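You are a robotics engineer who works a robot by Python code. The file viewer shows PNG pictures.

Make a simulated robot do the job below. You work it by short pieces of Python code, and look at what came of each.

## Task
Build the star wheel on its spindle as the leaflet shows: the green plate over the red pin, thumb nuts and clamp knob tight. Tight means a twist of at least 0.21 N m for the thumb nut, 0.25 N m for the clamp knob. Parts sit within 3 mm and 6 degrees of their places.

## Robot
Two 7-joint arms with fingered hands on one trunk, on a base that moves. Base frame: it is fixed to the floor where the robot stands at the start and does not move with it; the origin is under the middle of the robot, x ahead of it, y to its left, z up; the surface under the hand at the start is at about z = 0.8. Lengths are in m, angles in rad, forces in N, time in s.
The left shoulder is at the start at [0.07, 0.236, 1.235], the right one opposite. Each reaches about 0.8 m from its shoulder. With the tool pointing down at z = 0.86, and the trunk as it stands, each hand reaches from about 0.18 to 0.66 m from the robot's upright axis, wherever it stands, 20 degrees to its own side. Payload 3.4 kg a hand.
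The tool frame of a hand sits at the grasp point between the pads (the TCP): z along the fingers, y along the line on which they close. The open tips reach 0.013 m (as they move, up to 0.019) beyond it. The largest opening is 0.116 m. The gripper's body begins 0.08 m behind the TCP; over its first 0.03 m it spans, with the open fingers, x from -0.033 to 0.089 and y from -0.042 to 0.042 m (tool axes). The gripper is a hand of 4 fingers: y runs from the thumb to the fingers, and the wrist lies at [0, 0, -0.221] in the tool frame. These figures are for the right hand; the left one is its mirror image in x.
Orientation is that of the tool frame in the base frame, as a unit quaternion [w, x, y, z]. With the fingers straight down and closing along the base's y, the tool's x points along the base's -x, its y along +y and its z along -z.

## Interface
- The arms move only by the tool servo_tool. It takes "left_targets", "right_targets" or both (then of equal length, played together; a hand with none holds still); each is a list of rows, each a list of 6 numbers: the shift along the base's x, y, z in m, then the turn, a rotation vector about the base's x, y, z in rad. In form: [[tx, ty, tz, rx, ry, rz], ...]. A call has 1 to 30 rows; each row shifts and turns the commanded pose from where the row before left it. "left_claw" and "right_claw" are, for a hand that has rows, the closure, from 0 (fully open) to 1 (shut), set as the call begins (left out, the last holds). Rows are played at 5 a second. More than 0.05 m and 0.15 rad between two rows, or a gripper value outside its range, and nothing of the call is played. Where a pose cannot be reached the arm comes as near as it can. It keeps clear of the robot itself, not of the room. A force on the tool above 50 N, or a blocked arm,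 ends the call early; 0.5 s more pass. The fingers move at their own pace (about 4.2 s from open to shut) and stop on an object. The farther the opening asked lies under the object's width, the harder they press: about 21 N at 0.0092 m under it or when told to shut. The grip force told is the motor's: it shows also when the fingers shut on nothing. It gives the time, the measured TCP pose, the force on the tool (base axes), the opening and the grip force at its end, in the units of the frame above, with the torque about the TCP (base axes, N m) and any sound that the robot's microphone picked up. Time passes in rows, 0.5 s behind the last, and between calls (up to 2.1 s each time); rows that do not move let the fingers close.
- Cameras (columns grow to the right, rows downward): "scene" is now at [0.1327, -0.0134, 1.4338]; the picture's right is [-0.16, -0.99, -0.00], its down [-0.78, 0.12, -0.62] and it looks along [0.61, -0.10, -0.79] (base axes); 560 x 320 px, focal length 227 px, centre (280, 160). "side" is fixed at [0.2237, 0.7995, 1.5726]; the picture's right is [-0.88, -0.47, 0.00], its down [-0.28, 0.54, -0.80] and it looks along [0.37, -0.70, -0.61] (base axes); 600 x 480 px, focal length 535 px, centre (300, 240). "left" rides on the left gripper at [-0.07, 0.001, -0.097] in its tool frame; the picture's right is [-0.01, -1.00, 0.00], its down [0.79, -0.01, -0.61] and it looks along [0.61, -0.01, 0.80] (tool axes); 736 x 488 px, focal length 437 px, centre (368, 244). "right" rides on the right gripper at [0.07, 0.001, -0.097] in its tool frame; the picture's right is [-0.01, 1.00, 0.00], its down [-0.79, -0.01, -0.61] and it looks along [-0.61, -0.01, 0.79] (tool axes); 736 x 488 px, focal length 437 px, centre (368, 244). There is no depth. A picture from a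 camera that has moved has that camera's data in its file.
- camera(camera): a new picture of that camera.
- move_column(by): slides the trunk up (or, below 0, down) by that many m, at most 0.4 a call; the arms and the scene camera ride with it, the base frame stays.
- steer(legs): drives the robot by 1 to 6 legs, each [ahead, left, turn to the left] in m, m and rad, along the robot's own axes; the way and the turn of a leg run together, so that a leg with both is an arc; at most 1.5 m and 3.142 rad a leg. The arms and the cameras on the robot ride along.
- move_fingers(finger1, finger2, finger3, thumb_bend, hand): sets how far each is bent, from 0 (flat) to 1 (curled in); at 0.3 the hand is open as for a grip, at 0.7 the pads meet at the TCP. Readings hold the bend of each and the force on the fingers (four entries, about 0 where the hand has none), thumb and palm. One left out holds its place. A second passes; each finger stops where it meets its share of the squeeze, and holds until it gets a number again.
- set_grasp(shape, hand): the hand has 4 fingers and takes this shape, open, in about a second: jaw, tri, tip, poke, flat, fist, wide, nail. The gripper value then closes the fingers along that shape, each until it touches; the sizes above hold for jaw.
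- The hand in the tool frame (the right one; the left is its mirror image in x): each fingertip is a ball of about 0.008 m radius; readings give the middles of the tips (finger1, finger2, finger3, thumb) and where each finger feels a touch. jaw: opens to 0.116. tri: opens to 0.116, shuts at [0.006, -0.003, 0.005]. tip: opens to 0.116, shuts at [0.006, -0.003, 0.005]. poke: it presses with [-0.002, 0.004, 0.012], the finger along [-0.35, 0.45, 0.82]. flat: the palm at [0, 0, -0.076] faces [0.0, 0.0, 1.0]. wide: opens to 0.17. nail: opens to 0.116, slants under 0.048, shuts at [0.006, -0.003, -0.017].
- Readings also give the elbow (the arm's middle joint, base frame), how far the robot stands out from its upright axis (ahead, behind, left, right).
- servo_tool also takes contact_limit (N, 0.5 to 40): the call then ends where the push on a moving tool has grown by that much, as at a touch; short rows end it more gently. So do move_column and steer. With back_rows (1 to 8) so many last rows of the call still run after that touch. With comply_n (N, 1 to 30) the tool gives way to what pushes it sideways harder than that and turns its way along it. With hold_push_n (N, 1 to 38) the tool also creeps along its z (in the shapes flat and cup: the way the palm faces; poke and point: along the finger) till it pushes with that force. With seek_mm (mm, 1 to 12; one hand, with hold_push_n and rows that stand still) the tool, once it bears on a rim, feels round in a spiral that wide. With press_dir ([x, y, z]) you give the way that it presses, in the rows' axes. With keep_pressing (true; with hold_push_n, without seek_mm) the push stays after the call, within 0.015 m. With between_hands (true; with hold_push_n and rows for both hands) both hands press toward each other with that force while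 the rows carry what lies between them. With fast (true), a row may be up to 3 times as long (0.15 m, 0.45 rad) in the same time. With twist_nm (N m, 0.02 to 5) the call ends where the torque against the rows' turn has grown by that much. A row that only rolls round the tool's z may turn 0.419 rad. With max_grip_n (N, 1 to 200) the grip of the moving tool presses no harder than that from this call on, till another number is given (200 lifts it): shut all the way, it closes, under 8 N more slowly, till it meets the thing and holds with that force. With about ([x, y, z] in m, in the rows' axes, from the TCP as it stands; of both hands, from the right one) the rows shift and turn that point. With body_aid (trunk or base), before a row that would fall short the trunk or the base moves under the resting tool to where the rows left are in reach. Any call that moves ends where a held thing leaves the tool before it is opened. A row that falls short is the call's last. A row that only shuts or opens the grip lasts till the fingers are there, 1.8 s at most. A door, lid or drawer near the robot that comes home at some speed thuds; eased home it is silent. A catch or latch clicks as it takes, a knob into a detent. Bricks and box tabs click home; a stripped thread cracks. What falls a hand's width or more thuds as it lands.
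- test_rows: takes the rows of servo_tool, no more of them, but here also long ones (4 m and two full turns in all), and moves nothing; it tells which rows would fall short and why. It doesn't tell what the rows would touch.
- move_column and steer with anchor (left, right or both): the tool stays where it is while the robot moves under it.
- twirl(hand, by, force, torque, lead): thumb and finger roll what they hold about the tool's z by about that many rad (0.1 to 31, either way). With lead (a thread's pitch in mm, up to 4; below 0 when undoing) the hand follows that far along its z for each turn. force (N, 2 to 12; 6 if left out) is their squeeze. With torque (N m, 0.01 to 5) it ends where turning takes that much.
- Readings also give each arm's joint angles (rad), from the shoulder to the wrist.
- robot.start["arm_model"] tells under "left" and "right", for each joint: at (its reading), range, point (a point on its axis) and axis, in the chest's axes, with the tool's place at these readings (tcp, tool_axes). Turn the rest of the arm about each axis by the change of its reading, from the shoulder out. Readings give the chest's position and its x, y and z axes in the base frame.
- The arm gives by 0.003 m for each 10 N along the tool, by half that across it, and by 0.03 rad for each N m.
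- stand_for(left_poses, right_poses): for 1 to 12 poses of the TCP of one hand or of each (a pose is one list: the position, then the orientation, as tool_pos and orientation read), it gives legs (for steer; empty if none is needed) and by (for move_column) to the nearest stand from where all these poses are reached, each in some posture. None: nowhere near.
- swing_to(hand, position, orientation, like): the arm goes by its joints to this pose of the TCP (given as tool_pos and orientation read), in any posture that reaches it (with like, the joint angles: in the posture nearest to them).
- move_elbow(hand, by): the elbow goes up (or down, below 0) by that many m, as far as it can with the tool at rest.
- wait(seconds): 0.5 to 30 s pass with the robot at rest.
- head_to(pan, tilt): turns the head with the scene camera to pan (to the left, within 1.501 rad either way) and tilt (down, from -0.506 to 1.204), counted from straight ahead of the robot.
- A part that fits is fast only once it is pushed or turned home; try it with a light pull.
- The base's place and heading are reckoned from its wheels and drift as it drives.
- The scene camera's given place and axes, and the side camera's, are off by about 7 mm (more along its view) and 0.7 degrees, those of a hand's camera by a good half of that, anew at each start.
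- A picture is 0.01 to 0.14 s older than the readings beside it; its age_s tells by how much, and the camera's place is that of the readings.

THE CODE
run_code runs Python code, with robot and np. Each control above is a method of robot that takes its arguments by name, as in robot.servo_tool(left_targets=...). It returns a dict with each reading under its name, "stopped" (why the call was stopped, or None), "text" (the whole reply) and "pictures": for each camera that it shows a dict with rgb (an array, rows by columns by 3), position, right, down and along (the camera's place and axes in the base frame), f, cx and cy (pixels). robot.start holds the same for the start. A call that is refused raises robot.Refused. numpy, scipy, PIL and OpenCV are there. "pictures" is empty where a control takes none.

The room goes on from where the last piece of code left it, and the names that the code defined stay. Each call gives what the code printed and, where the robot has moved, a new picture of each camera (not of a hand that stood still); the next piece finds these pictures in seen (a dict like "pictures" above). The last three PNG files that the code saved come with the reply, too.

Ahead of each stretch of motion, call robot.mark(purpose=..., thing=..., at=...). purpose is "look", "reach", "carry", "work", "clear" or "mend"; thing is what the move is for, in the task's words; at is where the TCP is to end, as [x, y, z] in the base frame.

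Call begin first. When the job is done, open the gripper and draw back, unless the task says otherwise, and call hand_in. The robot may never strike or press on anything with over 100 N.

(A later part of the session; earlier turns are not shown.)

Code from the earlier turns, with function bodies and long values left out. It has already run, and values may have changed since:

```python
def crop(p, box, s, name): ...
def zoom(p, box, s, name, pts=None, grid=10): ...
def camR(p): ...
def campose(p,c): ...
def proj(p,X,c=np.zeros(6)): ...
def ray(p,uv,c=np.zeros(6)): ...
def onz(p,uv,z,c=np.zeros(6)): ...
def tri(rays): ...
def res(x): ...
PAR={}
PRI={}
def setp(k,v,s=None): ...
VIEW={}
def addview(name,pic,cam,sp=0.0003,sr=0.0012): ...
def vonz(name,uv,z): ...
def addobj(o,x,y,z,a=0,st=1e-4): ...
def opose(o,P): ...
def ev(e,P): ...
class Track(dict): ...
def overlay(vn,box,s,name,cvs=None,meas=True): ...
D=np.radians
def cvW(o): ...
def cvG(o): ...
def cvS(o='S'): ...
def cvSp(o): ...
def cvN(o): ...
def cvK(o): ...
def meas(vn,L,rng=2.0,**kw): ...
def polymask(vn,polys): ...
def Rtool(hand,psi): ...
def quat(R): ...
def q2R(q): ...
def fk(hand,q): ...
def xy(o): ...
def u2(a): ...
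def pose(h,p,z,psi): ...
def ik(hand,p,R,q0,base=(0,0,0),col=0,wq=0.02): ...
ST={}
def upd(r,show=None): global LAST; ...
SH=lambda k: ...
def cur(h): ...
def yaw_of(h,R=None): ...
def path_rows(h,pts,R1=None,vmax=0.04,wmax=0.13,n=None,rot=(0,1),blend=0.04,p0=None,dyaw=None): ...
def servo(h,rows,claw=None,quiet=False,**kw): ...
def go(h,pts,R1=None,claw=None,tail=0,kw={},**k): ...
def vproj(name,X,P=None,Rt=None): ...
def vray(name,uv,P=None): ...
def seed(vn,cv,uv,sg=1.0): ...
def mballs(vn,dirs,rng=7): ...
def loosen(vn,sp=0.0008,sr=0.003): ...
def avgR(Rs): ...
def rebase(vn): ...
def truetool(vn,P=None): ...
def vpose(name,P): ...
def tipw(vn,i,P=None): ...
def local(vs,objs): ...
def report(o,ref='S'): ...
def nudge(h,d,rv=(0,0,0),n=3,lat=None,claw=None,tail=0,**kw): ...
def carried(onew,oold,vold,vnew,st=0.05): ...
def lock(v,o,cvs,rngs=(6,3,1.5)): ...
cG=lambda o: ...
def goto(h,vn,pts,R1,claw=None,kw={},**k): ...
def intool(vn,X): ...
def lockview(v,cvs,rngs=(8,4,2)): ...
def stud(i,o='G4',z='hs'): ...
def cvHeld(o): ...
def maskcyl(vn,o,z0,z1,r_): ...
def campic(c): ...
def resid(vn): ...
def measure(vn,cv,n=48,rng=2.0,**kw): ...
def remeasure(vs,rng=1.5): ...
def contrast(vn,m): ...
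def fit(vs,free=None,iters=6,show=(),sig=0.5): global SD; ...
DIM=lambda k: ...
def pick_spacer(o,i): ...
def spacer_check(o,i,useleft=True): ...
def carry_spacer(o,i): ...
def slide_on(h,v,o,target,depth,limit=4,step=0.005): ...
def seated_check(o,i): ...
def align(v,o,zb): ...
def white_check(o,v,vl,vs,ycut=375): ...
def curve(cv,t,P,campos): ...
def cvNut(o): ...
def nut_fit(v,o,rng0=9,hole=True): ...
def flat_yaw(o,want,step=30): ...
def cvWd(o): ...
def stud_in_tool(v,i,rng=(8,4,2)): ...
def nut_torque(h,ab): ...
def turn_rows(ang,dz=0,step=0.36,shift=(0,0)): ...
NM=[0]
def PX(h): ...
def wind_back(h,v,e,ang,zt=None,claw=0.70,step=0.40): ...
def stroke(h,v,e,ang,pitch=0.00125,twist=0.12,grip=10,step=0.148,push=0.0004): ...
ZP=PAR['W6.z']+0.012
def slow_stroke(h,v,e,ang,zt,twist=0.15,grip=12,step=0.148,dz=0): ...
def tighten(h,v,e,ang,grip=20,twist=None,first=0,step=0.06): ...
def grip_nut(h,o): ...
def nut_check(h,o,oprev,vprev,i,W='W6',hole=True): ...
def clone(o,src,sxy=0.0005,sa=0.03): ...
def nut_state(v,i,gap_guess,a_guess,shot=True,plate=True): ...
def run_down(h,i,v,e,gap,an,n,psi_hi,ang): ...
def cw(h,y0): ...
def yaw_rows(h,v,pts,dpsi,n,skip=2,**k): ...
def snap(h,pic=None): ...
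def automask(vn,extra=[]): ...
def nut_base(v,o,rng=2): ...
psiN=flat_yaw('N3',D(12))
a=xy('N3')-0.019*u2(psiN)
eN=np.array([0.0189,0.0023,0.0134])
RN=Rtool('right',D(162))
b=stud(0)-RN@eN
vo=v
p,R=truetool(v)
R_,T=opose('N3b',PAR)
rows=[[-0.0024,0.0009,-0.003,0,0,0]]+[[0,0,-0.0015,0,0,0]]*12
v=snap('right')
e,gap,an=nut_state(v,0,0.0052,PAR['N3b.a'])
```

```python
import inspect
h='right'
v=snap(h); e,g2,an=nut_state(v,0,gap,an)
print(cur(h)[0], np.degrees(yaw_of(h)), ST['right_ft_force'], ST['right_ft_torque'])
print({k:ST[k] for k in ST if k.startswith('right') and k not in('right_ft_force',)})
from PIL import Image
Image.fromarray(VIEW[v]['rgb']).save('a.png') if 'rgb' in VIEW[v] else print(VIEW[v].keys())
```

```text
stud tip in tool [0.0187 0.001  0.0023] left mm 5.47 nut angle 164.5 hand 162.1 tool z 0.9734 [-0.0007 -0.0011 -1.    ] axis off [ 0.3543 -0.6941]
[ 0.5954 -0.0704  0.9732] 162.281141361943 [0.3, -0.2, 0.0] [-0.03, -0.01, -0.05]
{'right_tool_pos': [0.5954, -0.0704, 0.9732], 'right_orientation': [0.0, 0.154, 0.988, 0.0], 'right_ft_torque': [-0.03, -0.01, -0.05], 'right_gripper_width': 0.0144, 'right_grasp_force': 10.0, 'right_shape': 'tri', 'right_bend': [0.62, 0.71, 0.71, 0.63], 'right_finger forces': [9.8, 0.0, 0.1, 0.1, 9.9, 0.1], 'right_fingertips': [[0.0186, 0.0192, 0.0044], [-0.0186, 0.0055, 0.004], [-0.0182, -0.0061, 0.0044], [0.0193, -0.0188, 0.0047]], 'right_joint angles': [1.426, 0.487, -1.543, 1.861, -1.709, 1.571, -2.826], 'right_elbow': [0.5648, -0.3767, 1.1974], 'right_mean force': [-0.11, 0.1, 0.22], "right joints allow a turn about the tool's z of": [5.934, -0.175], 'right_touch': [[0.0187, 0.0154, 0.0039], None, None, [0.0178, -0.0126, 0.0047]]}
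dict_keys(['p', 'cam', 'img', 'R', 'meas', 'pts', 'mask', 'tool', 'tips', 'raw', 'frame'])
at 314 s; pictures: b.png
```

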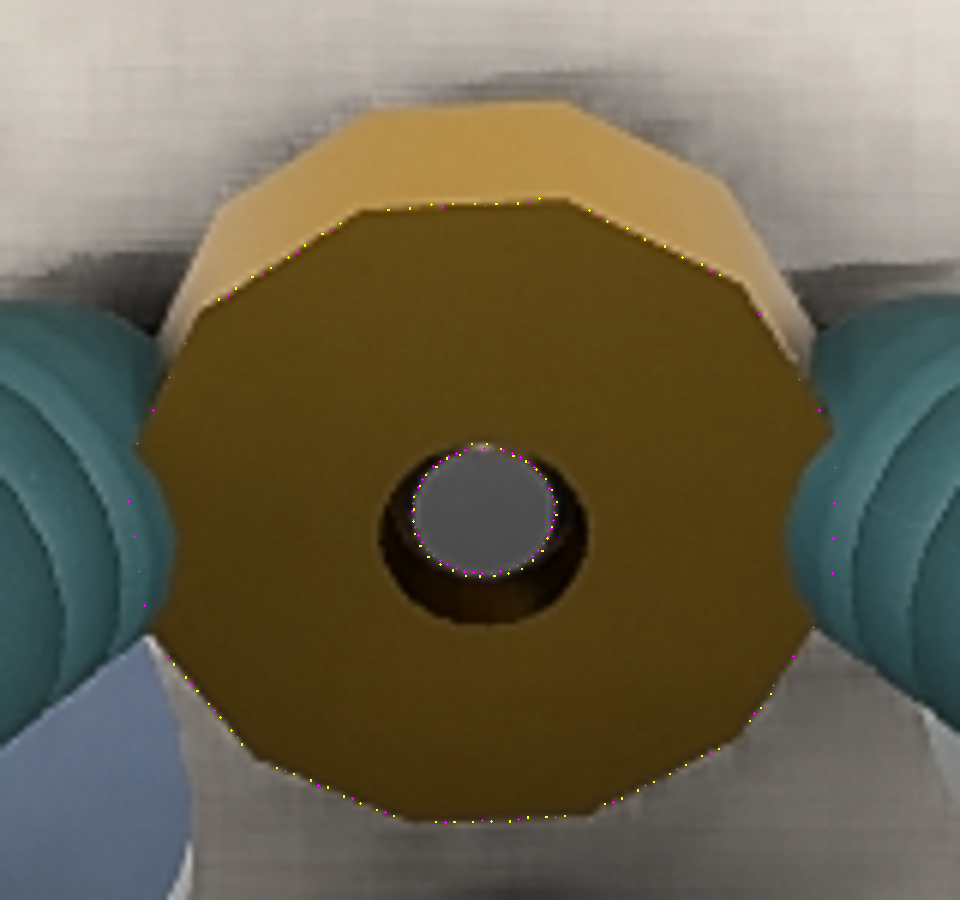

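```python
print({k:round(val,4) for k,val in PAR.items() if '.' not in k and not k.startswith('dz')})
print(np.linalg.norm(stud(0)[:2]-xy('S')), xy('W8'), xy('S'), cvWd('W8'))
```

```text
008, 'left_v90_1': 0.0002, 'left_v90_2': 0.0005, 'left_v90_3': 0.0001, 'left_v90_4': 0.0002, 'left_v90_5': 0.0006, 'left_v90_t0x': -0.0193, 'left_v90_t0y': 0.0201, 'left_v90_t0z': 0.0043, 'left_v90_t1x': 0.019, 'left_v90_t1y': 0.0063, 'left_v90_t1z': 0.0043, 'left_v90_t2x': 0.0197, 'left_v90_t2y': -0.0045, 'left_v90_t2z': 0.0041, 'left_v90_t3x': -0.0197, 'left_v90_t3y': -0.0183, 'left_v90_t3z': 0.0038, 'left_v91_0': -0.0005, 'left_v91_1': -0.0008, 'left_v91_2': -0.0001, 'left_v91_3': -0.0004, 'left_v91_4': -0.0019, 'left_v91_5': -0.0012, 'left_v91_t0x': -0.0186, 'left_v91_t0y': 0.026, 'left_v91_t0z': 0.0041, 'left_v91_t1x': 0.019, 'left_v91_t1y': 0.0254, 'left_v91_t1z': 0.0046, 'left_v91_t2x': 0.0191, 'left_v91_t2y': -0.0255, 'left_v91_t2z': 0.0046, 'left_v91_t3x': -0.0182, 'left_v91_t3y': -0.0266, 'left_v91_t3z': 0.0034, 'left_v92_0': -0.0011, 'left_v92_1': 0.0004, 'left_v92_2': 0.0004, 'left_v92_3': -0.0009, 'left_v92_4': -0.0001, 'left_v92_5': 0.0007, 'left_v92_t0x': -0.0188, 'left_v92_t0y': 0.0194, 'left_v92_t0z': 0.0036, 'left_v92_t1x': 0.0191, 'left_v92_t1y': 0.0061, 'left_v92_t1z': 0.0047, 'left_v92_t2x': 0.0188, 'left_v92_t2y': -0.0045, 'left_v92_t2z': 0.0047, 'left_v92_t3x': -0.0194, 'left_v92_t3y': -0.0185, 'left_v92_t3z': 0.0022, 'left_v93_0': -0.0007, 'left_v93_1': -0.0, 'left_v93_2': -0.0002, 'left_v93_3': 0.0009, 'left_v93_4': -0.0002, 'left_v93_5': 0.0007, 'left_v93_t0x': -0.0188, 'left_v93_t0y': 0.0194, 'left_v93_t0z': 0.0036, 'left_v93_t1x': 0.0191, 'left_v93_t1y': 0.0061, 'left_v93_t1z': 0.0047, 'left_v93_t2x': 0.0188, 'left_v93_t2y': -0.0045, 'left_v93_t2z': 0.0047,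 'left_v93_t3x': -0.0194, 'left_v93_t3y': -0.0206, 'left_v93_t3z': 0.004, 'left_v94_0': -0.0004, 'left_v94_1': -0.0002, 'left_v94_2': 0.0003, 'left_v94_3': 0.0001, 'left_v94_4': 0.0001, 'left_v94_5': 0.0011, 'left_v94_t0x': -0.0188, 'left_v94_t0y': 0.0194, 'left_v94_t0z': 0.0036, 'left_v94_t1x': 0.0191, 'left_v94_t1y': 0.0061, 'left_v94_t1z': 0.0047, 'left_v94_t2x': 0.0188, 'left_v94_t2y': -0.0045, 'left_v94_t2z': 0.0047, 'left_v94_t3x': -0.019, 'left_v94_t3y': -0.019, 'left_v94_t3z': 0.0042, 'left_v95_0': 0.0002, 'left_v95_1': 0.0007, 'left_v95_2': 0.0005, 'left_v95_3': 0.0011, 'left_v95_4': -0.0025, 'left_v95_5': 0.0006, 'left_v95_t0x': -0.0188, 'left_v95_t0y': 0.0194, 'left_v95_t0z': 0.0036, 'left_v95_t1x': 0.0191, 'left_v95_t1y': 0.0061, 'left_v95_t1z': 0.0047, 'left_v95_t2x': 0.0188, 'left_v95_t2y': -0.0045, 'left_v95_t2z': 0.0047, 'left_v95_t3x': -0.019, 'left_v95_t3y': -0.019, 'left_v95_t3z': 0.0042, 'left_v96_0': -0.0008, 'left_v96_1': 0.0002, 'left_v96_2': -0.0001, 'left_v96_3': -0.0004, 'left_v96_4': -0.0011, 'left_v96_5': 0.0011, 'left_v96_t0x': -0.0195, 'left_v96_t0y': 0.0286, 'left_v96_t0z': 0.0049, 'left_v96_t1x': 0.0191, 'left_v96_t1y': 0.0061, 'left_v96_t1z': 0.0047, 'left_v96_t2x': 0.0188, 'left_v96_t2y': -0.0045, 'left_v96_t2z': 0.0047, 'left_v96_t3x': -0.0178, 'left_v96_t3y': -0.0285, 'left_v96_t3z': 0.004, 'right_v97_0': 0.0, 'right_v97_1': 0.0002, 'right_v97_2': 0.0006, 'right_v97_3': 0.0002, 'right_v97_4': 0.0005, 'right_v97_5': -0.0007, 'right_v97_t0x': 0.0193, 'right_v97_t0y': 0.0319, 'right_v97_t0z': 0.0034, 'right_v97_t1x': -0.0188, 'right_v97_t1y': 0.0324, 'right_v97_t1z': 0.0044, 'right_v97_t2x': -0.0183, 'right_v97_t2y': -0.0333, 'right_v97_t2z': 0.0051, 'right_v97_t3x': 0.0188, 'right_v97_t3y': -0.0331, 'right_v97_t3z': 0.0041, 'scene_v98_0':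 0.0003, 'scene_v98_1': -0.0004, 'scene_v98_2': 0.0008, 'scene_v98_3': -0.0008, 'scene_v98_4': -0.0006, 'scene_v98_5': 0.0004, 'left_v99_0': 0.0002, 'left_v99_1': 0.0002, 'left_v99_2': -0.0003, 'left_v99_3': 0.0002, 'left_v99_4': -0.0009, 'left_v99_5': -0.0001, 'left_v99_t0x': -0.019, 'left_v99_t0y': 0.0288, 'left_v99_t0z': 0.0051, 'left_v99_t1x': 0.0191, 'left_v99_t1y': 0.0061, 'left_v99_t1z': 0.0047, 'left_v99_t2x': 0.0188, 'left_v99_t2y': -0.0045, 'left_v99_t2z': 0.0047, 'left_v99_t3x': -0.0178, 'left_v99_t3y': -0.0285, 'left_v99_t3z': 0.004, 'f1x': -0.0002, 'f1y': -0.0002, 'f1a': -0.0012, 'right_v100_0': 0.0002, 'right_v100_1': -0.0006, 'right_v100_2': -0.0003, 'right_v100_3': 0.0003, 'right_v100_4': 0.0005, 'right_v100_5': -0.0005, 'right_v100_t0x': 0.0193, 'right_v100_t0y': 0.0319, 'right_v100_t0z': 0.0034, 'right_v100_t1x': -0.0188, 'right_v100_t1y': 0.0324, 'right_v100_t1z': 0.0044, 'right_v100_t2x': -0.0183, 'right_v100_t2y': -0.0333, 'right_v100_t2z': 0.0051, 'right_v100_t3x': 0.0188, 'right_v100_t3y': -0.0331, 'right_v100_t3z': 0.0041, 'scene_v101_0': -0.0001, 'scene_v101_1': -0.0002, 'scene_v101_2': 0.001, 'scene_v101_3': -0.0001, 'scene_v101_4': -0.0, 'scene_v101_5': 0.0011, 'left_v102_0': -0.0005, 'left_v102_1': 0.0005, 'left_v102_2': -0.0001, 'left_v102_3': 0.0006, 'left_v102_4': 0.0007, 'left_v102_5': -0.0, 'left_v102_t0x': -0.019, 'left_v102_t0y': 0.0288, 'left_v102_t0z': 0.0051, 'left_v102_t1x': 0.0191, 'left_v102_t1y': 0.0061, 'left_v102_t1z': 0.0047, 'left_v102_t2x': 0.0188, 'left_v102_t2y': -0.0045, 'left_v102_t2z': 0.0047, 'left_v102_t3x': -0.0178, 'left_v102_t3y': -0.0285, 'left_v102_t3z': 0.004, 'right_v103_0': 0.0, 'right_v103_1': 0.0, 'right_v103_2': 0.0, 'right_v103_3': 0.0, 'right_v103_4': 0.0, 'right_v103_5': 0.0, 'right_v103_t0x': 0.0184, 'right_v103_t0y':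 0.0296, 'right_v103_t0z': 0.0049, 'right_v103_t1x': -0.0193, 'right_v103_t1y': 0.0285, 'right_v103_t1z': 0.0045, 'right_v103_t2x': -0.0193, 'right_v103_t2y': -0.028, 'right_v103_t2z': 0.004, 'right_v103_t3x': 0.0189, 'right_v103_t3y': -0.0299, 'right_v103_t3z': 0.0056, 'right_v104_0': 0.0003, 'right_v104_1': 0.0002, 'right_v104_2': -0.0003, 'right_v104_3': 0.0005, 'right_v104_4': -0.001, 'right_v104_5': -0.0001, 'right_v104_t0x': 0.0184, 'right_v104_t0y': 0.0296, 'right_v104_t0z': 0.0049, 'right_v104_t1x': -0.0193, 'right_v104_t1y': 0.0285, 'right_v104_t1z': 0.0045, 'right_v104_t2x': -0.0193, 'right_v104_t2y': -0.028, 'right_v104_t2z': 0.004, 'right_v104_t3x': 0.0189, 'right_v104_t3y': -0.0299, 'right_v104_t3z': 0.0056, 'right_v105_0': 0.0, 'right_v105_1': 0.0, 'right_v105_2': 0.0, 'right_v105_3': 0.0, 'right_v105_4': 0.0, 'right_v105_5': 0.0, 'right_v105_t0x': 0.0193, 'right_v105_t0y': 0.0202, 'right_v105_t0z': 0.0052, 'right_v105_t1x': -0.0186, 'right_v105_t1y': 0.0055, 'right_v105_t1z': 0.004, 'right_v105_t2x': -0.0182, 'right_v105_t2y': -0.0061, 'right_v105_t2z': 0.0044, 'right_v105_t3x': 0.0186, 'right_v105_t3y': -0.0168, 'right_v105_t3z': 0.0043, 'right_v106_0': 0.0006, 'right_v106_1': -0.0011, 'right_v106_2': 0.0002, 'right_v106_3': -0.0001, 'right_v106_4': -0.001, 'right_v106_5': -0.0008, 'right_v106_t0x': 0.0193, 'right_v106_t0y': 0.0202, 'right_v106_t0z': 0.0052, 'right_v106_t1x': -0.0186, 'right_v106_t1y': 0.0055, 'right_v106_t1z': 0.004, 'right_v106_t2x': -0.0182, 'right_v106_t2y': -0.0061, 'right_v106_t2z': 0.0044, 'right_v106_t3x': 0.0191, 'right_v106_t3y': -0.0174, 'right_v106_t3z': 0.004, 'right_v107_0': 0.0003, 'right_v107_1': -0.0017, 'right_v107_2': 0.0003, 'right_v107_3': -0.0007, 'right_v107_4': -0.0004, 'right_v107_5': -0.001, 'right_v107_t0x': 0.0186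, 'right_v107_t0y': 0.0192, 'right_v107_t0z': 0.0044, 'right_v107_t1x': -0.0186, 'right_v107_t1y': 0.0055, 'right_v107_t1z': 0.004, 'right_v107_t2x': -0.0182, 'right_v107_t2y': -0.0061, 'right_v107_t2z': 0.0044, 'right_v107_t3x': 0.0193, 'right_v107_t3y': -0.0188, 'right_v107_t3z': 0.0047, 'right_v108_0': 0.0003, 'right_v108_1': -0.0017, 'right_v108_2': 0.0003, 'right_v108_3': -0.0007, 'right_v108_4': -0.0004, 'right_v108_5': -0.0009, 'right_v108_t0x': 0.0186, 'right_v108_t0y': 0.0192, 'right_v108_t0z': 0.0044, 'right_v108_t1x': -0.0186, 'right_v108_t1y': 0.0055, 'right_v108_t1z': 0.004, 'right_v108_t2x': -0.0182, 'right_v108_t2y': -0.0061, 'right_v108_t2z': 0.0044, 'right_v108_t3x': 0.0193, 'right_v108_t3y': -0.0188, 'right_v108_t3z': 0.0047}
0.07750644738721998 [ 0.5009 -0.053 ] [ 0.5013 -0.0523] [(('star', 'W8', 'th'), 360), (('circ', 'W8', 0, 0, 'th+hh', 'rh'), 64), (('circ', 'W8', 0, 0, 'th+hh', 'rb'), 48), (('front', 'W8', 0, 0, 'th', 'rh'), 24)]
at 314 s; pictures: none, as the robot has not moved
```

```python
print({k:round(val,4) for k,val in PAR.items() if '.' not in k and '_' not in k and not k.startswith('dz')})
rs=0.0775
for name,tips in (('closed',[(-0.0373,0.0055),(-0.0369,-0.0071)]),('open',[(-0.038,0.028),(-0.038,-0.028)])):
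    print(name,[round(rs-np.hypot(*t)-0.008-PAR['rh'],4) for t in tips])
```

```text
{'scene0': 0.0084, 'scene1': -0.0, 'scene2': 0.0159, 'scene3': 0.0041, 'scene4': -0.0092, 'scene5': -0.0051, 'side0': 0.0042, 'side1': 0.0006, 'side2': -0.0, 'side3': -0.0023, 'side4': 0.0055, 'side5': -0.0047, 'left0': -0.0005, 'left1': 0.0008, 'left2': 0.005, 'left3': -0.0015, 'left4': -0.0022, 'left5': 0.0, 'right0': 0.0001, 'right1': -0.0041, 'right2': -0.0005, 'right3': 0.0049, 'right4': -0.0003, 'right5': 0.0035, 'tz': 0.8016, 'Ro': 0.12, 'Rc': 0.112, 'rp': 0.0369, 'th': 0.0119, 'hh': 0.02, 'rh': 0.024, 'rb': 0.013, 'rs': 0.078, 'rsh': 0.0049, 'rst': 0.004, 'hs': 0.1007, 'rpin': 0.042, 'rph': 0.0056, 'rpn': 0.0049, 'hpin': 0.019, 'hf': 0.0691, 'rf': np.float64(0.0552), 'rsp': 0.0125, 'hsh': 0.169, 'htip': 0.1906, 'rtip': 0.0049, 'bw': 0.07, 'bh': 0.01, 'so': 0.011, 'si': 0.0046, 'sh': 0.06, 'rk': 0.0069, 'nr': 0.0145, 'nh': 0.0131, 'ni': 0.0043, 'kr': 0.0239, 'kl': 0.0016, 'kh': 0.034, 'kb': 0.018, 'kt': 0.014, 'ba': -0.0041, 'f0x': 0.001, 'f0y': 0.0007, 'f0a': -0.0023, 'rball': 0.0078, 'scenef': -0.0007, 'scenek': -0.0002, 'sidef': 0.0, 'sidek': -0.0, 'leftf': 0.0002, 'leftk': 0.0001, 'rightf': 0.0013, 'rightk': -0.0001, 'rtop': 0.004, 'rptop': 0.0026, 'rsho': 0.01, 'sceneb': 0.6475, 'sideb': 0.3987, 'leftb': 0.3661, 'rightb': 0.4083, 'rstop': 0.003, 'nf': 0.0145, 'f1x': -0.0002, 'f1y': -0.0002, 'f1a': -0.0012}
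closed [np.float64(0.0078), np.float64(0.008)]
open [np.float64(-0.0017), np.float64(-0.0017)]
at 314 s; pictures: none, as the robot has not moved
```

```python
h='right'
robot.mark(purpose='work',thing='thumb nut',at=[float(x) for x in (stud(0)[0],stud(0)[1],0.970)])
ang=np.radians(240)
r=servo(h,turn_rows(-ang,-0.00125*ang/2/np.pi,0.148),about=[float(x) for x in truetool(v)[1]@[e[0],e[1],0.005]],hold_push_n=2,twist_nm=0.2)
print(r['stopped'])
v=snap(h); e,g2,an=nut_state(v,0,gap-0.0008,an-ang)
```

```text
t 320.5 stop: None | pos [0.5747, -0.0473, 0.9728] q [-0.001, 0.779, -0.627, -0.001] F [1.2, -1.6, 2.4] T [-0.05, -0.03, 0.03] w 0.0139 g 9.7 ff [9.9, 0.0, 0.1, 0.1, 11.2, 0.0] q [1.204, 0.379, -1.33, 1.854, -1.874, 1.749, 1.393]
  >> ["right joints allow a turn about the tool's z of: [1.745, -4.363]"]
None
stud tip in tool [0.0187 0.0011 0.0016] left mm 4.69 nut angle -74.1 hand -77.7 tool z 0.9728 [-0.0008  0.0027 -1.    ] axis off [ 0.0251 -0.3636]
at 320 s; pictures: scene, right, side, b.png
```

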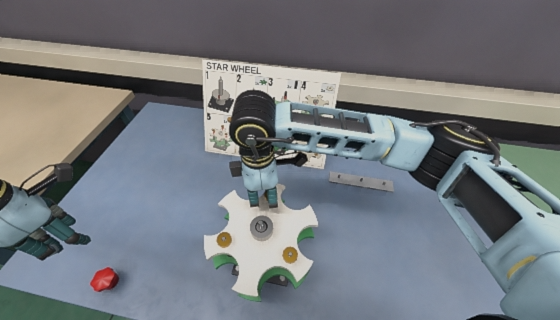

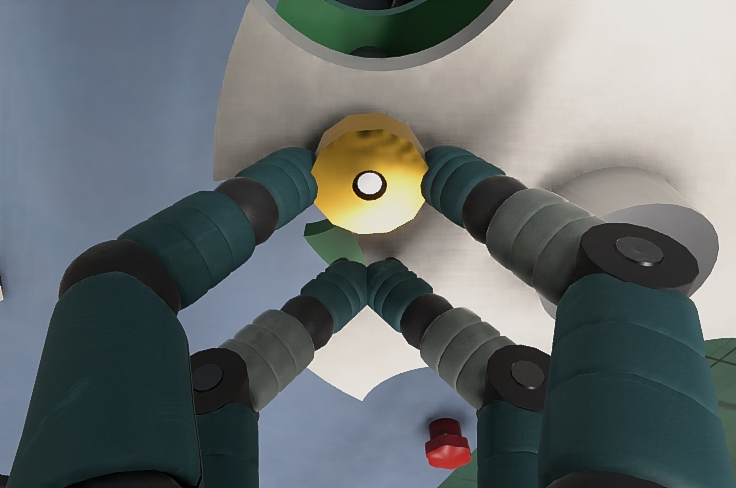

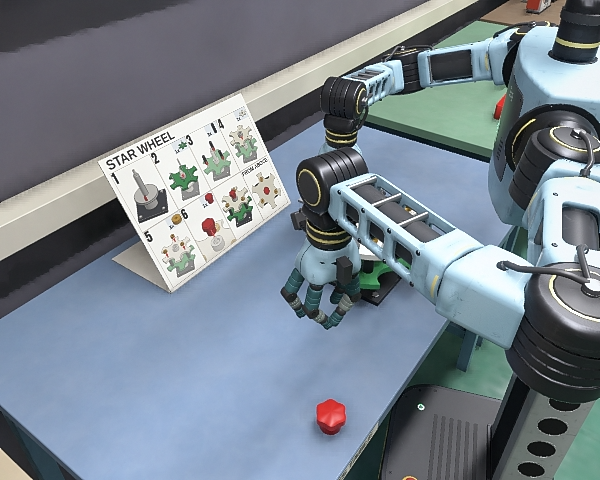

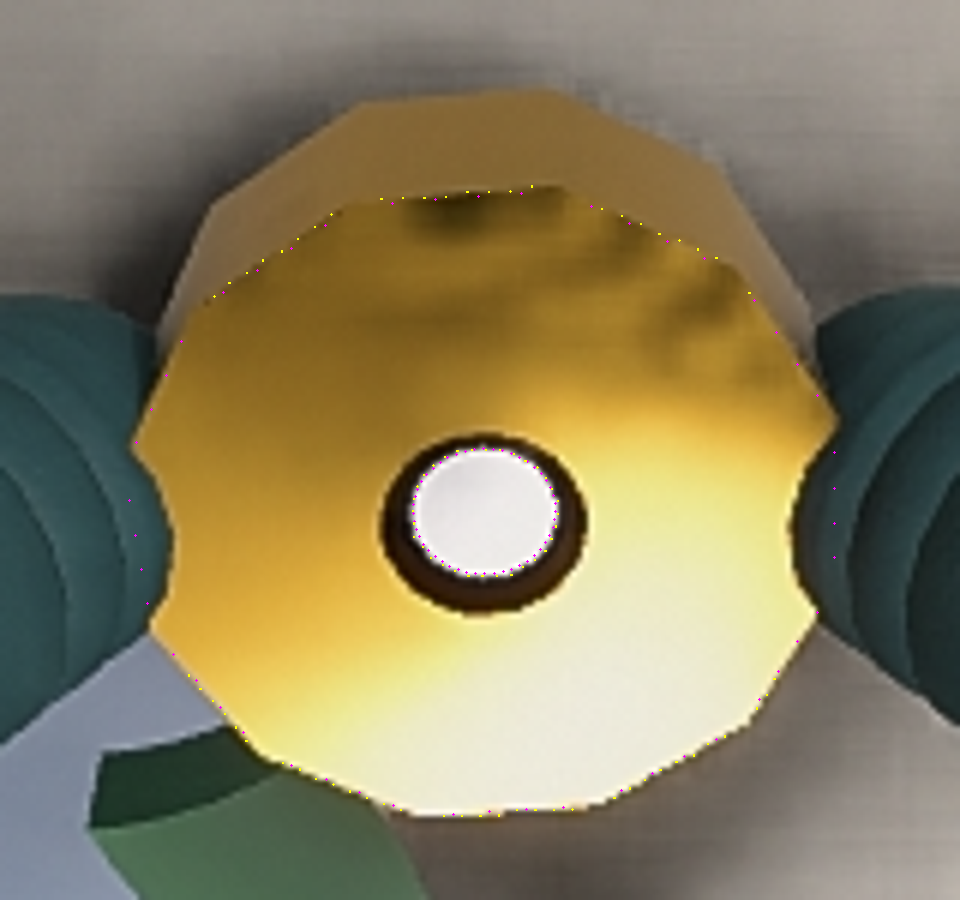

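```python
gap=g2; ang=np.radians(88)
r=stroke(h,v,e,ang,step=0.3,push=-0.0002,twist=0.2); gap-=0.00125*ang/2/np.pi
v=snap(h); e,g2,an=nut_state(v,0,gap,an-ang)
def pinch_open(h,b=0.565):
    r=upd(robot.move_fingers(finger1=b,thumb_bend=b,hand=h),h); print('   tips',ST[h+'_fingertips']); return r
if not r['stopped']:
    r=pinch_open(h)
    tp=np.array(ST[h+'_fingertips'])
    ok=abs(tp[0,1]-e[1])>0.025 and abs(tp[3,1]-e[1])>0.025 and abs(tp[1,1])<0.012 and abs(tp[2,1])<0.012
    print(ok)
    if ok:
        p,R=truetool(v); ab=R@PX(h); d=R@np.array([e[0]-PX(h)[0],e[1],0]); dz=ZP+max(gap+0.014,0.0164)-p[2]
        r=servo(h,turn_rows(np.radians(330),dz,0.40,shift=d[:2]),about=[float(x) for x in ab],fast=True)
        print('   tips',ST[h+'_fingertips'])
        v=snap(h); e,g2,an=nut_state(v,0,gap,an)
```

```text
t 322.8 stop: None | pos [0.5968, -0.0616, 0.9711] q [-0.001, -0.124, 0.992, 0.002] F [0.3, 0.1, 1.7] T [-0.03, -0.03, -0.01] w 0.014 g 9.8 ff [10.2, 0.1, 0.0, 0.0, 9.8, 0.0] q [1.147, 0.41, -1.248, 1.826, -1.918, 1.792, 2.841]
  >> ["right joints allow a turn about the tool's z of: [0.175, -5.76]"]
   torque at nut -0.01
stud tip in tool [0.0186 0.0012 0.0011] left mm 4.32 nut angle -161.7 hand -165.9 tool z 0.9722 [-0.0038  0.0035 -1.    ] axis off [ 0.3306 -0.5649]
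t 323.8 stop: None | pos [0.5968, -0.0617, 0.9709] q [-0.001, -0.124, 0.992, 0.002] F [0.9, -0.4, 0.5] T [-0.02, 0.01, 0.0] w 0.042 g 0.0 ff [0.0, 0.0, 0.0, 0.0, 0.1, 0.0] q [1.145, 0.41, -1.248, 1.827, -1.918, 1.792, 2.84]
   tips [[0.0195, 0.0278, 0.0044], [-0.0186, 0.0055, 0.004], [-0.0182, -0.0061, 0.0044], [0.0185, -0.0289, 0.0038]]
True
t 327.4 stop: None | pos [0.5964, -0.0706, 0.9717] q [0.0, 0.14, 0.99, -0.002] F [0.5, 0.1, -0.4] T [0.0, -0.03, -0.01] w 0.0417 g 0.1 ff [0.0, 0.0, 0.0, 0.0, 0.0, 0.0] q [1.45, 0.483, -1.571, 1.854, -1.689, 1.55, -2.857]
  >> ["right joints allow a turn about the tool's z of: [5.934, 0.0]"]
   tips [[0.0195, 0.0278, 0.0044], [-0.0186, 0.0055, 0.004], [-0.0182, -0.0061, 0.0044], [0.0185, -0.0289, 0.0038]]
stud tip in tool [0.0189 0.0005 0.0009] left mm 4.41 nut angle -161.7 hand 163.7 tool z 0.972 [-0.0022 -0.0034 -1.    ] axis off [ 0.3117 -0.5799]
at 327 s; pictures: scene, right, side, b.png
```

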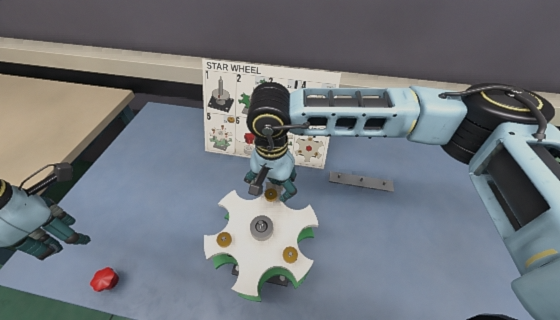

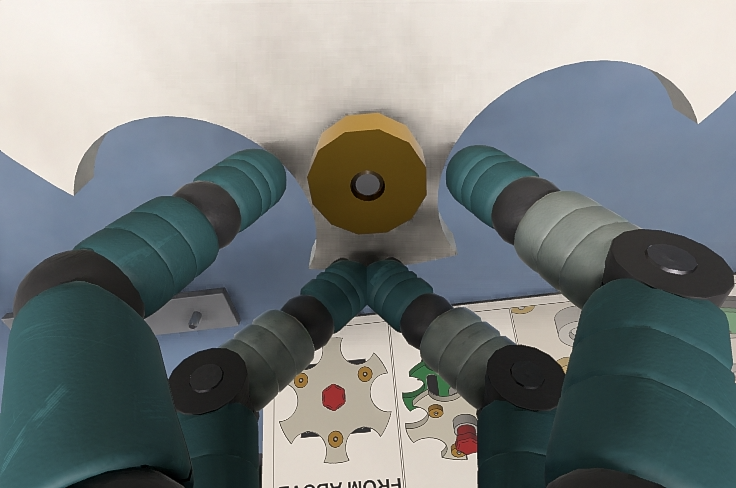

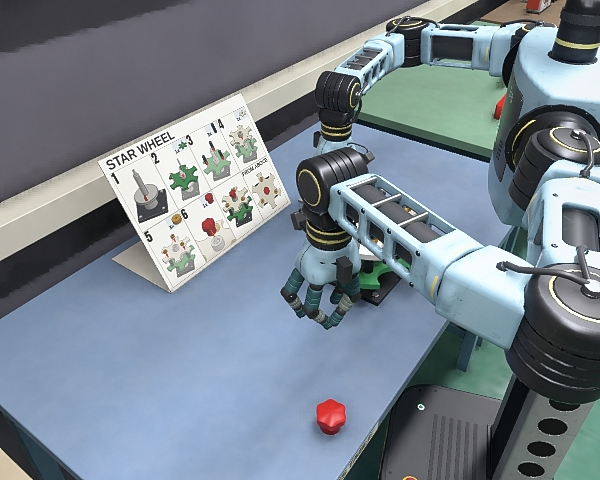

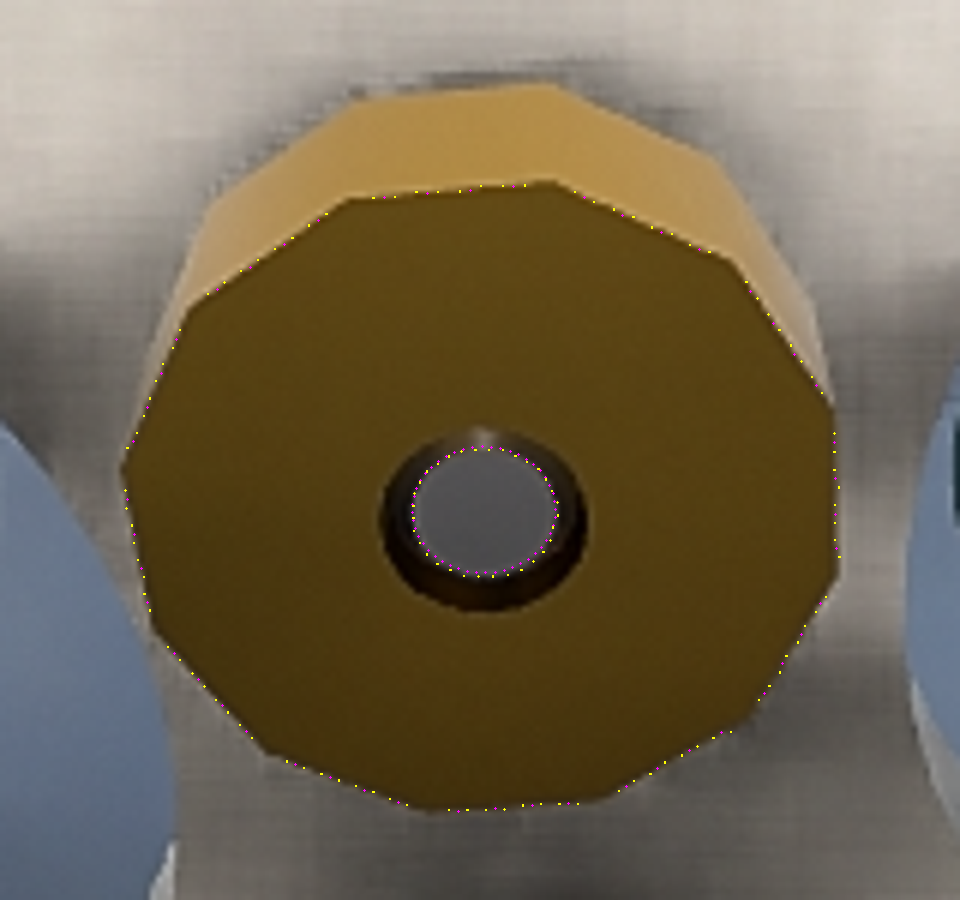

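```python
def cycle3(h,i,v,e,gap,an,n,ang=np.radians(330)):
    for k in range(n):
        r=stroke(h,v,e,ang,step=0.3,push=0,twist=0.2); gap-=0.00125*ang/2/np.pi
        v=snap(h); e,g2,an=nut_state(v,i,gap,an-ang)
        if r['stopped'] or np.linalg.norm((e-PX(h))[:2])>0.003 or abs(g2-gap)>0.001: return v,e,gap,an,'stopped'
        pinch_open(h); tp=np.array(ST[h+'_fingertips'])
        if not(abs(tp[0,1]-e[1])>0.025 and abs(tp[3,1]-e[1])>0.025 and abs(tp[1,1])<0.012 and abs(tp[2,1])<0.012): return v,e,gap,an,'fingers'
        p,R=truetool(v); ab=R@PX(h); d=R@np.array([e[0]-PX(h)[0],e[1],0]); dz=ZP+max(gap+0.014,0.0164)-p[2]
        r=servo(h,turn_rows(ang,dz,0.40,shift=d[:2]),about=[float(x) for x in ab],fast=True)
        v=snap(h); e,g2,an=nut_state(v,i,gap,an)
        if r['stopped'] or np.linalg.norm((e-PX(h))[:2])>0.0025: return v,e,gap,an,'open'
    return v,e,gap,an,'done'
v,e,gap,an,why=cycle3(h,0,v,e,gap,an,1); print(why,gap)
```

```text
t 332.3 stop: None | pos [0.5958, -0.0596, 0.9687] q [0.0, -0.123, 0.992, 0.001] F [0.5, -0.5, 0.4] T [0.01, 0.02, 0.07] w 0.0149 g 9.9 ff [8.3, 0.0, 0.0, 0.0, 10.0, 0.0] q [1.129, 0.4, -1.237, 1.822, -1.939, 1.801, 2.84]
  >> ["right joints allow a turn about the tool's z of: [0.175, -5.76]"]
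   torque at nut 0.058
stud tip in tool [ 0.0186  0.0009 -0.0016] left mm 3.14 nut angle -494.4 hand -166.0 tool z 0.9695 [-0.0018  0.0032 -1.    ] axis off [0.816  0.4647]
t 333.3 stop: None | pos [0.5958, -0.0588, 0.9681] q [0.0, -0.123, 0.992, 0.001] F [-0.4, -0.1, 0.3] T [0.01, -0.03, -0.02] w 0.041 g 0.0 ff [0.0, 0.0, 0.1, 0.0, 0.0, 0.0] q [1.129, 0.398, -1.239, 1.822, -1.939, 1.801, 2.84]
   tips [[0.0187, 0.0275, 0.0044], [-0.0184, 0.0044, 0.005], [-0.0194, -0.0047, 0.0049], [0.0175, -0.028, 0.0047]]
t 337.0 stop: None | pos [0.5959, -0.0673, 0.9712] q [0.001, 0.138, 0.99, 0.001] F [0.5, -0.3, -0.4] T [0.01, -0.01, 0.02] w 0.0415 g 0.1 ff [0.1, 0.1, 0.0, 0.0, 0.0, 0.0] q [1.445, 0.478, -1.566, 1.848, -1.695, 1.546, -2.861]
  >> ["right joints allow a turn about the tool's z of: [5.934, 0.0]"]
stud tip in tool [ 0.0189 -0.0006  0.0012] left mm 4.62 nut angle -494.6 hand 163.8 tool z 0.9724 [-0.0002  0.0034 -1.    ] axis off [-0.5952 -0.0192]
done 0.003240258029873945
at 337 s; pictures: scene, side, b.png
```

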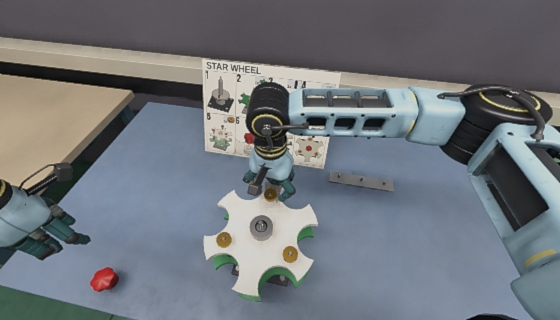

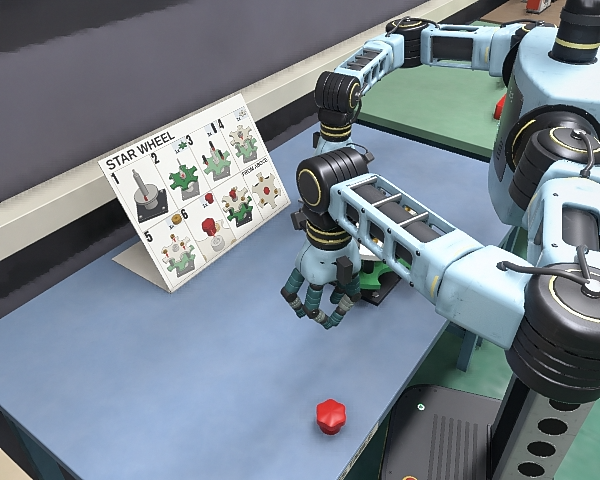

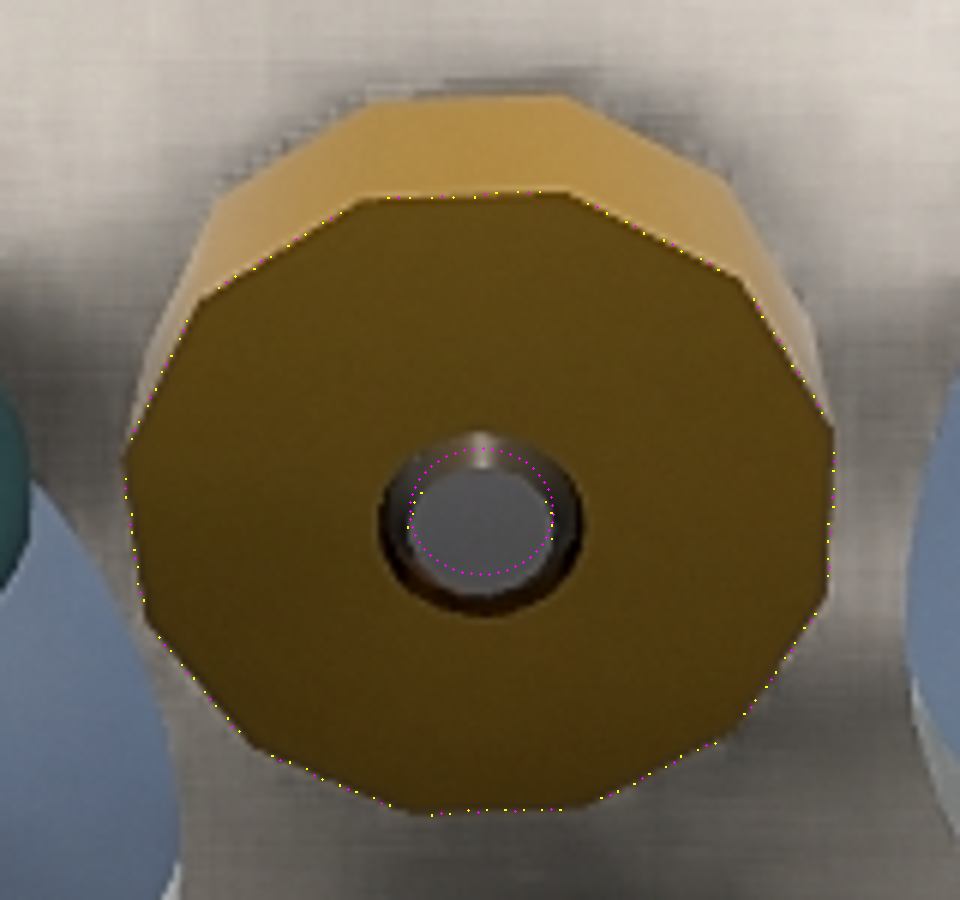

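```python
def nut_e(v,i,gap,a_guess):
    NM[0]+=1; o=f'M{NM[0]}'; st=stud(i); addobj(o,*st,a_guess); PRI[o+'.z']=(st[2],1e-5); k=f'dz{NM[0]}'; setp(k,gap-0.0033,0.003)
    for g_ in(12,9,5,3,1.5):
        measure(v,('poly',o,k),96,g_); fit([v],lambda q:q in(o+'.x',o+'.y',o+'.a'),iters=4)
    return intool(v,opose(o,PAR)[1])
_ns=nut_state
def nut_state(v,i,gap_guess,a_guess,**k):
    e,g,a=_ns(v,i,gap_guess,a_guess,**k)
    if abs(g-gap_guess)>0.0006: e=nut_e(v,i,gap_guess,a); print('   e with counted depth',e)
    return e,g,a
e=nut_e(v,0,gap,an); print(e, stud(0))
if np.linalg.norm((e-PX(h))[:2])<0.002:
    v,e,gap,an,why=cycle3(h,0,v,e,gap,an,2,ang=np.radians(329)); print(why,gap)
```

```text
[ 0.0183 -0.0005  0.0012] [ 0.5776 -0.0654  0.9712]
t 342.1 stop: None | pos [0.5954, -0.0591, 0.9694] q [0.0, -0.13, 0.991, 0.0] F [-0.8, -1.4, 0.5] T [0.04, 0.02, 0.06] w 0.0145 g 10.2 ff [10.0, 0.1, 0.1, 0.0, 10.6, 0.0] q [1.147, 0.4, -1.264, 1.817, -1.927, 1.784, 2.833]
  >> ["right joints allow a turn about the tool's z of: [0.175, -5.76]"]
   torque at nut 0.038
stud tip in tool [ 0.017   0.0002 -0.0005] left mm 2.39 nut angle -822.5 hand -165.2 tool z 0.9707 [-0.0001  0.0006 -1.    ] axis off [0.045  0.0262]
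t 343.0 stop: None | pos [0.5958, -0.0589, 0.9691] q [0.0, -0.131, 0.991, -0.001] F [-0.6, -0.5, 0.2] T [0.01, 0.0, 0.0] w 0.0416 g 0.0 ff [0.0, 0.0, 0.0, 0.0, 0.0, 0.0] q [1.147, 0.4, -1.264, 1.817, -1.927, 1.784, 2.831]
   tips [[0.0191, 0.0274, 0.004], [-0.0194, 0.005, 0.0043], [-0.0189, -0.0048, 0.0042], [0.0188, -0.0287, 0.0045]]
t 346.8 stop: None | pos [0.5973, -0.0682, 0.9691] q [0.0, 0.137, 0.991, 0.001] F [-0.1, 0.6, -0.7] T [0.03, 0.01, 0.01] w 0.0416 g 0.0 ff [0.0, 0.1, 0.0, 0.0, 0.1, 0.1] q [1.452, 0.48, -1.583, 1.843, -1.695, 1.531, -2.868]
  >> ["right joints allow a turn about the tool's z of: [5.934, 0.0]"]
stud tip in tool [ 0.0194  0.0001 -0.0003] left mm 2.59 nut angle -822.4 hand 164.2 tool z 0.9708 [-0.0011  0.003  -1.    ] axis off [-0.0009 -0.0008]
t 351.8 stop: None | pos [0.5971, -0.0579, 0.967] q [0.003, -0.132, 0.991, 0.003] F [1.1, 0.4, 4.5] T [0.02, -0.04, 0.15] w 0.0152 g 10.1 ff [7.6, 0.0, 0.0, 0.0, 12.0, 0.0] q [1.127, 0.396, -1.244, 1.812, -1.946, 1.791, 2.815]
  >> ["right joints allow a turn about the tool's z of: [0.175, -5.76]"]
   torque at nut 0.152
stud tip in tool [ 0.0208 -0.0004 -0.0033] left mm 1.22 nut angle -1160.3 hand -165.2 tool z 0.968 [ 0.0034  0.0073 -1.    ] axis off [ 0.4129 -0.5373]
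t 353.3 stop: None | pos [0.597, -0.0576, 0.967] q [0.002, -0.13, 0.992, 0.002] F [-0.8, 0.0, 3.7] T [0.04, -0.07, 0.01] w 0.0434 g 0.1 ff [0.1, 0.0, 0.0, 0.0, 0.0, 0.0] q [1.127, 0.396, -1.243, 1.812, -1.946, 1.791, 2.819]
   tips [[0.0183, 0.0297, 0.0045], [-0.0192, 0.0073, 0.0046], [-0.0194, -0.004, 0.0047], [0.0181, -0.029, 0.0046]]
t 357.0 stop: None | pos [0.5958, -0.0689, 0.9706] q [0.001, 0.138, 0.99, -0.001] F [0.5, -0.3, 0.8] T [0.03, -0.04, -0.05] w 0.0419 g 0.1 ff [0.1, 0.0, 0.1, 0.0, 0.0, 0.0] q [1.45, 0.48, -1.578, 1.852, -1.695, 1.541, -2.859]
  >> ["right joints allow a turn about the tool's z of: [5.934, 0.0]"]
stud tip in tool [0.0185 0.0003 0.    ] left mm 1.27 nut angle -1162.0 hand 163.7 tool z 0.9712 [ 0.0006 -0.0017 -1.    ] axis off [ 0.2422 -0.6022]
done 0.000955535807651723
at 357 s; pictures: scene, side, b.png
```

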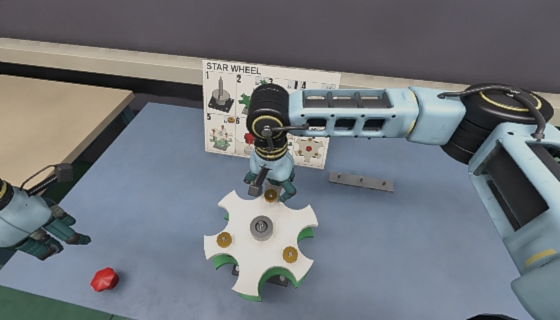

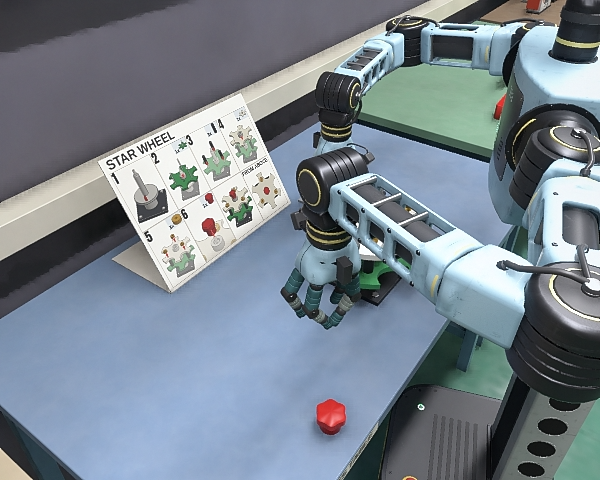

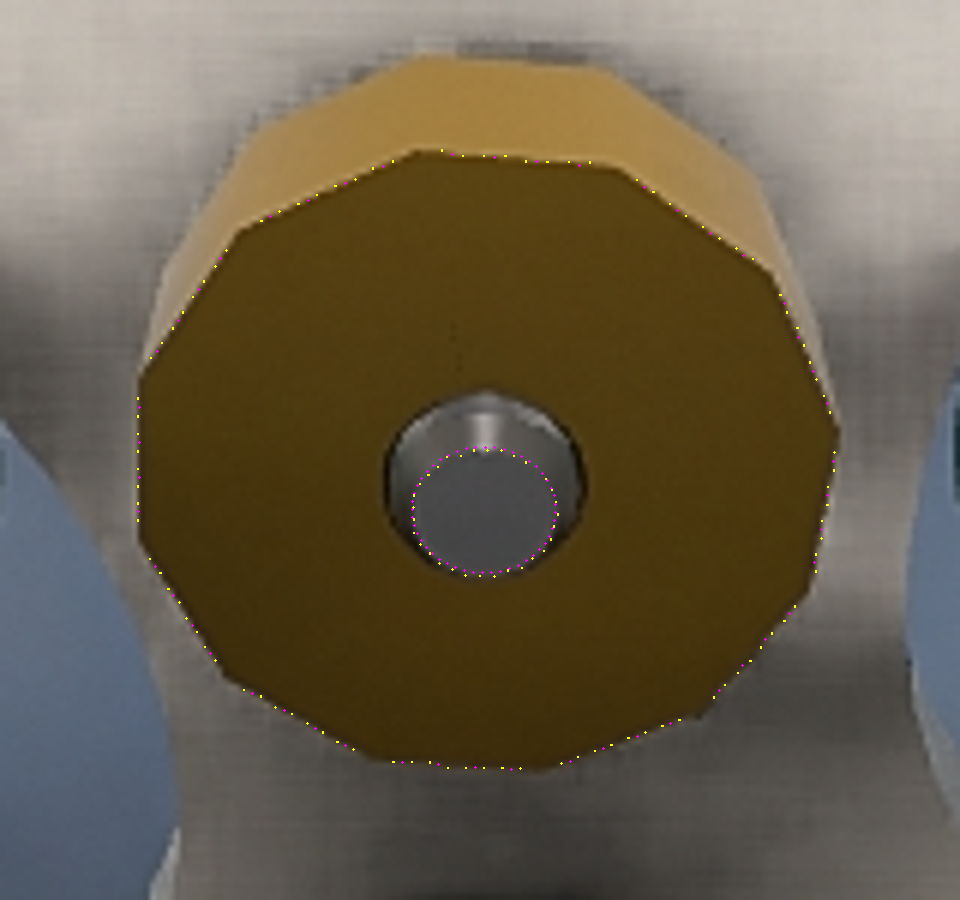

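```python
y0=yaw_of(h); ang=np.radians(200)
r=slow_stroke(h,v,e,ang,ZP+0.0160,twist=0.15,grip=12,dz=-0.0005)
done=-cw(h,y0); print('turned',np.degrees(done)); gap-=0.00125*done/2/np.pi
v=snap(h); e,g2,an=nut_state(v,0,gap,an-done)
```

```text
t 363.5 stop: None | pos [0.563, -0.0538, 0.9674] q [0.001, 0.952, -0.307, -0.002] F [0.7, -1.4, -0.4] T [0.03, 0.01, 0.06] w 0.0147 g 11.8 ff [10.2, 0.0, 0.1, 0.1, 9.7, 0.0] q [1.295, 0.419, -1.442, 1.906, -1.801, 1.665, 0.717]
  >> ["right joints allow a turn about the tool's z of: [2.443, -3.665]"]
   torque at nut 0.074
turned 199.87613797364108
stud tip in tool [ 0.0186  0.0004 -0.0023] left mm 0.47 nut angle -1364.0 hand -36.0 tool z 0.9689 [-0.0054 -0.0021 -1.    ] axis off [-0.0883 -0.4125]
at 363 s; pictures: scene, right, side, b.png
```

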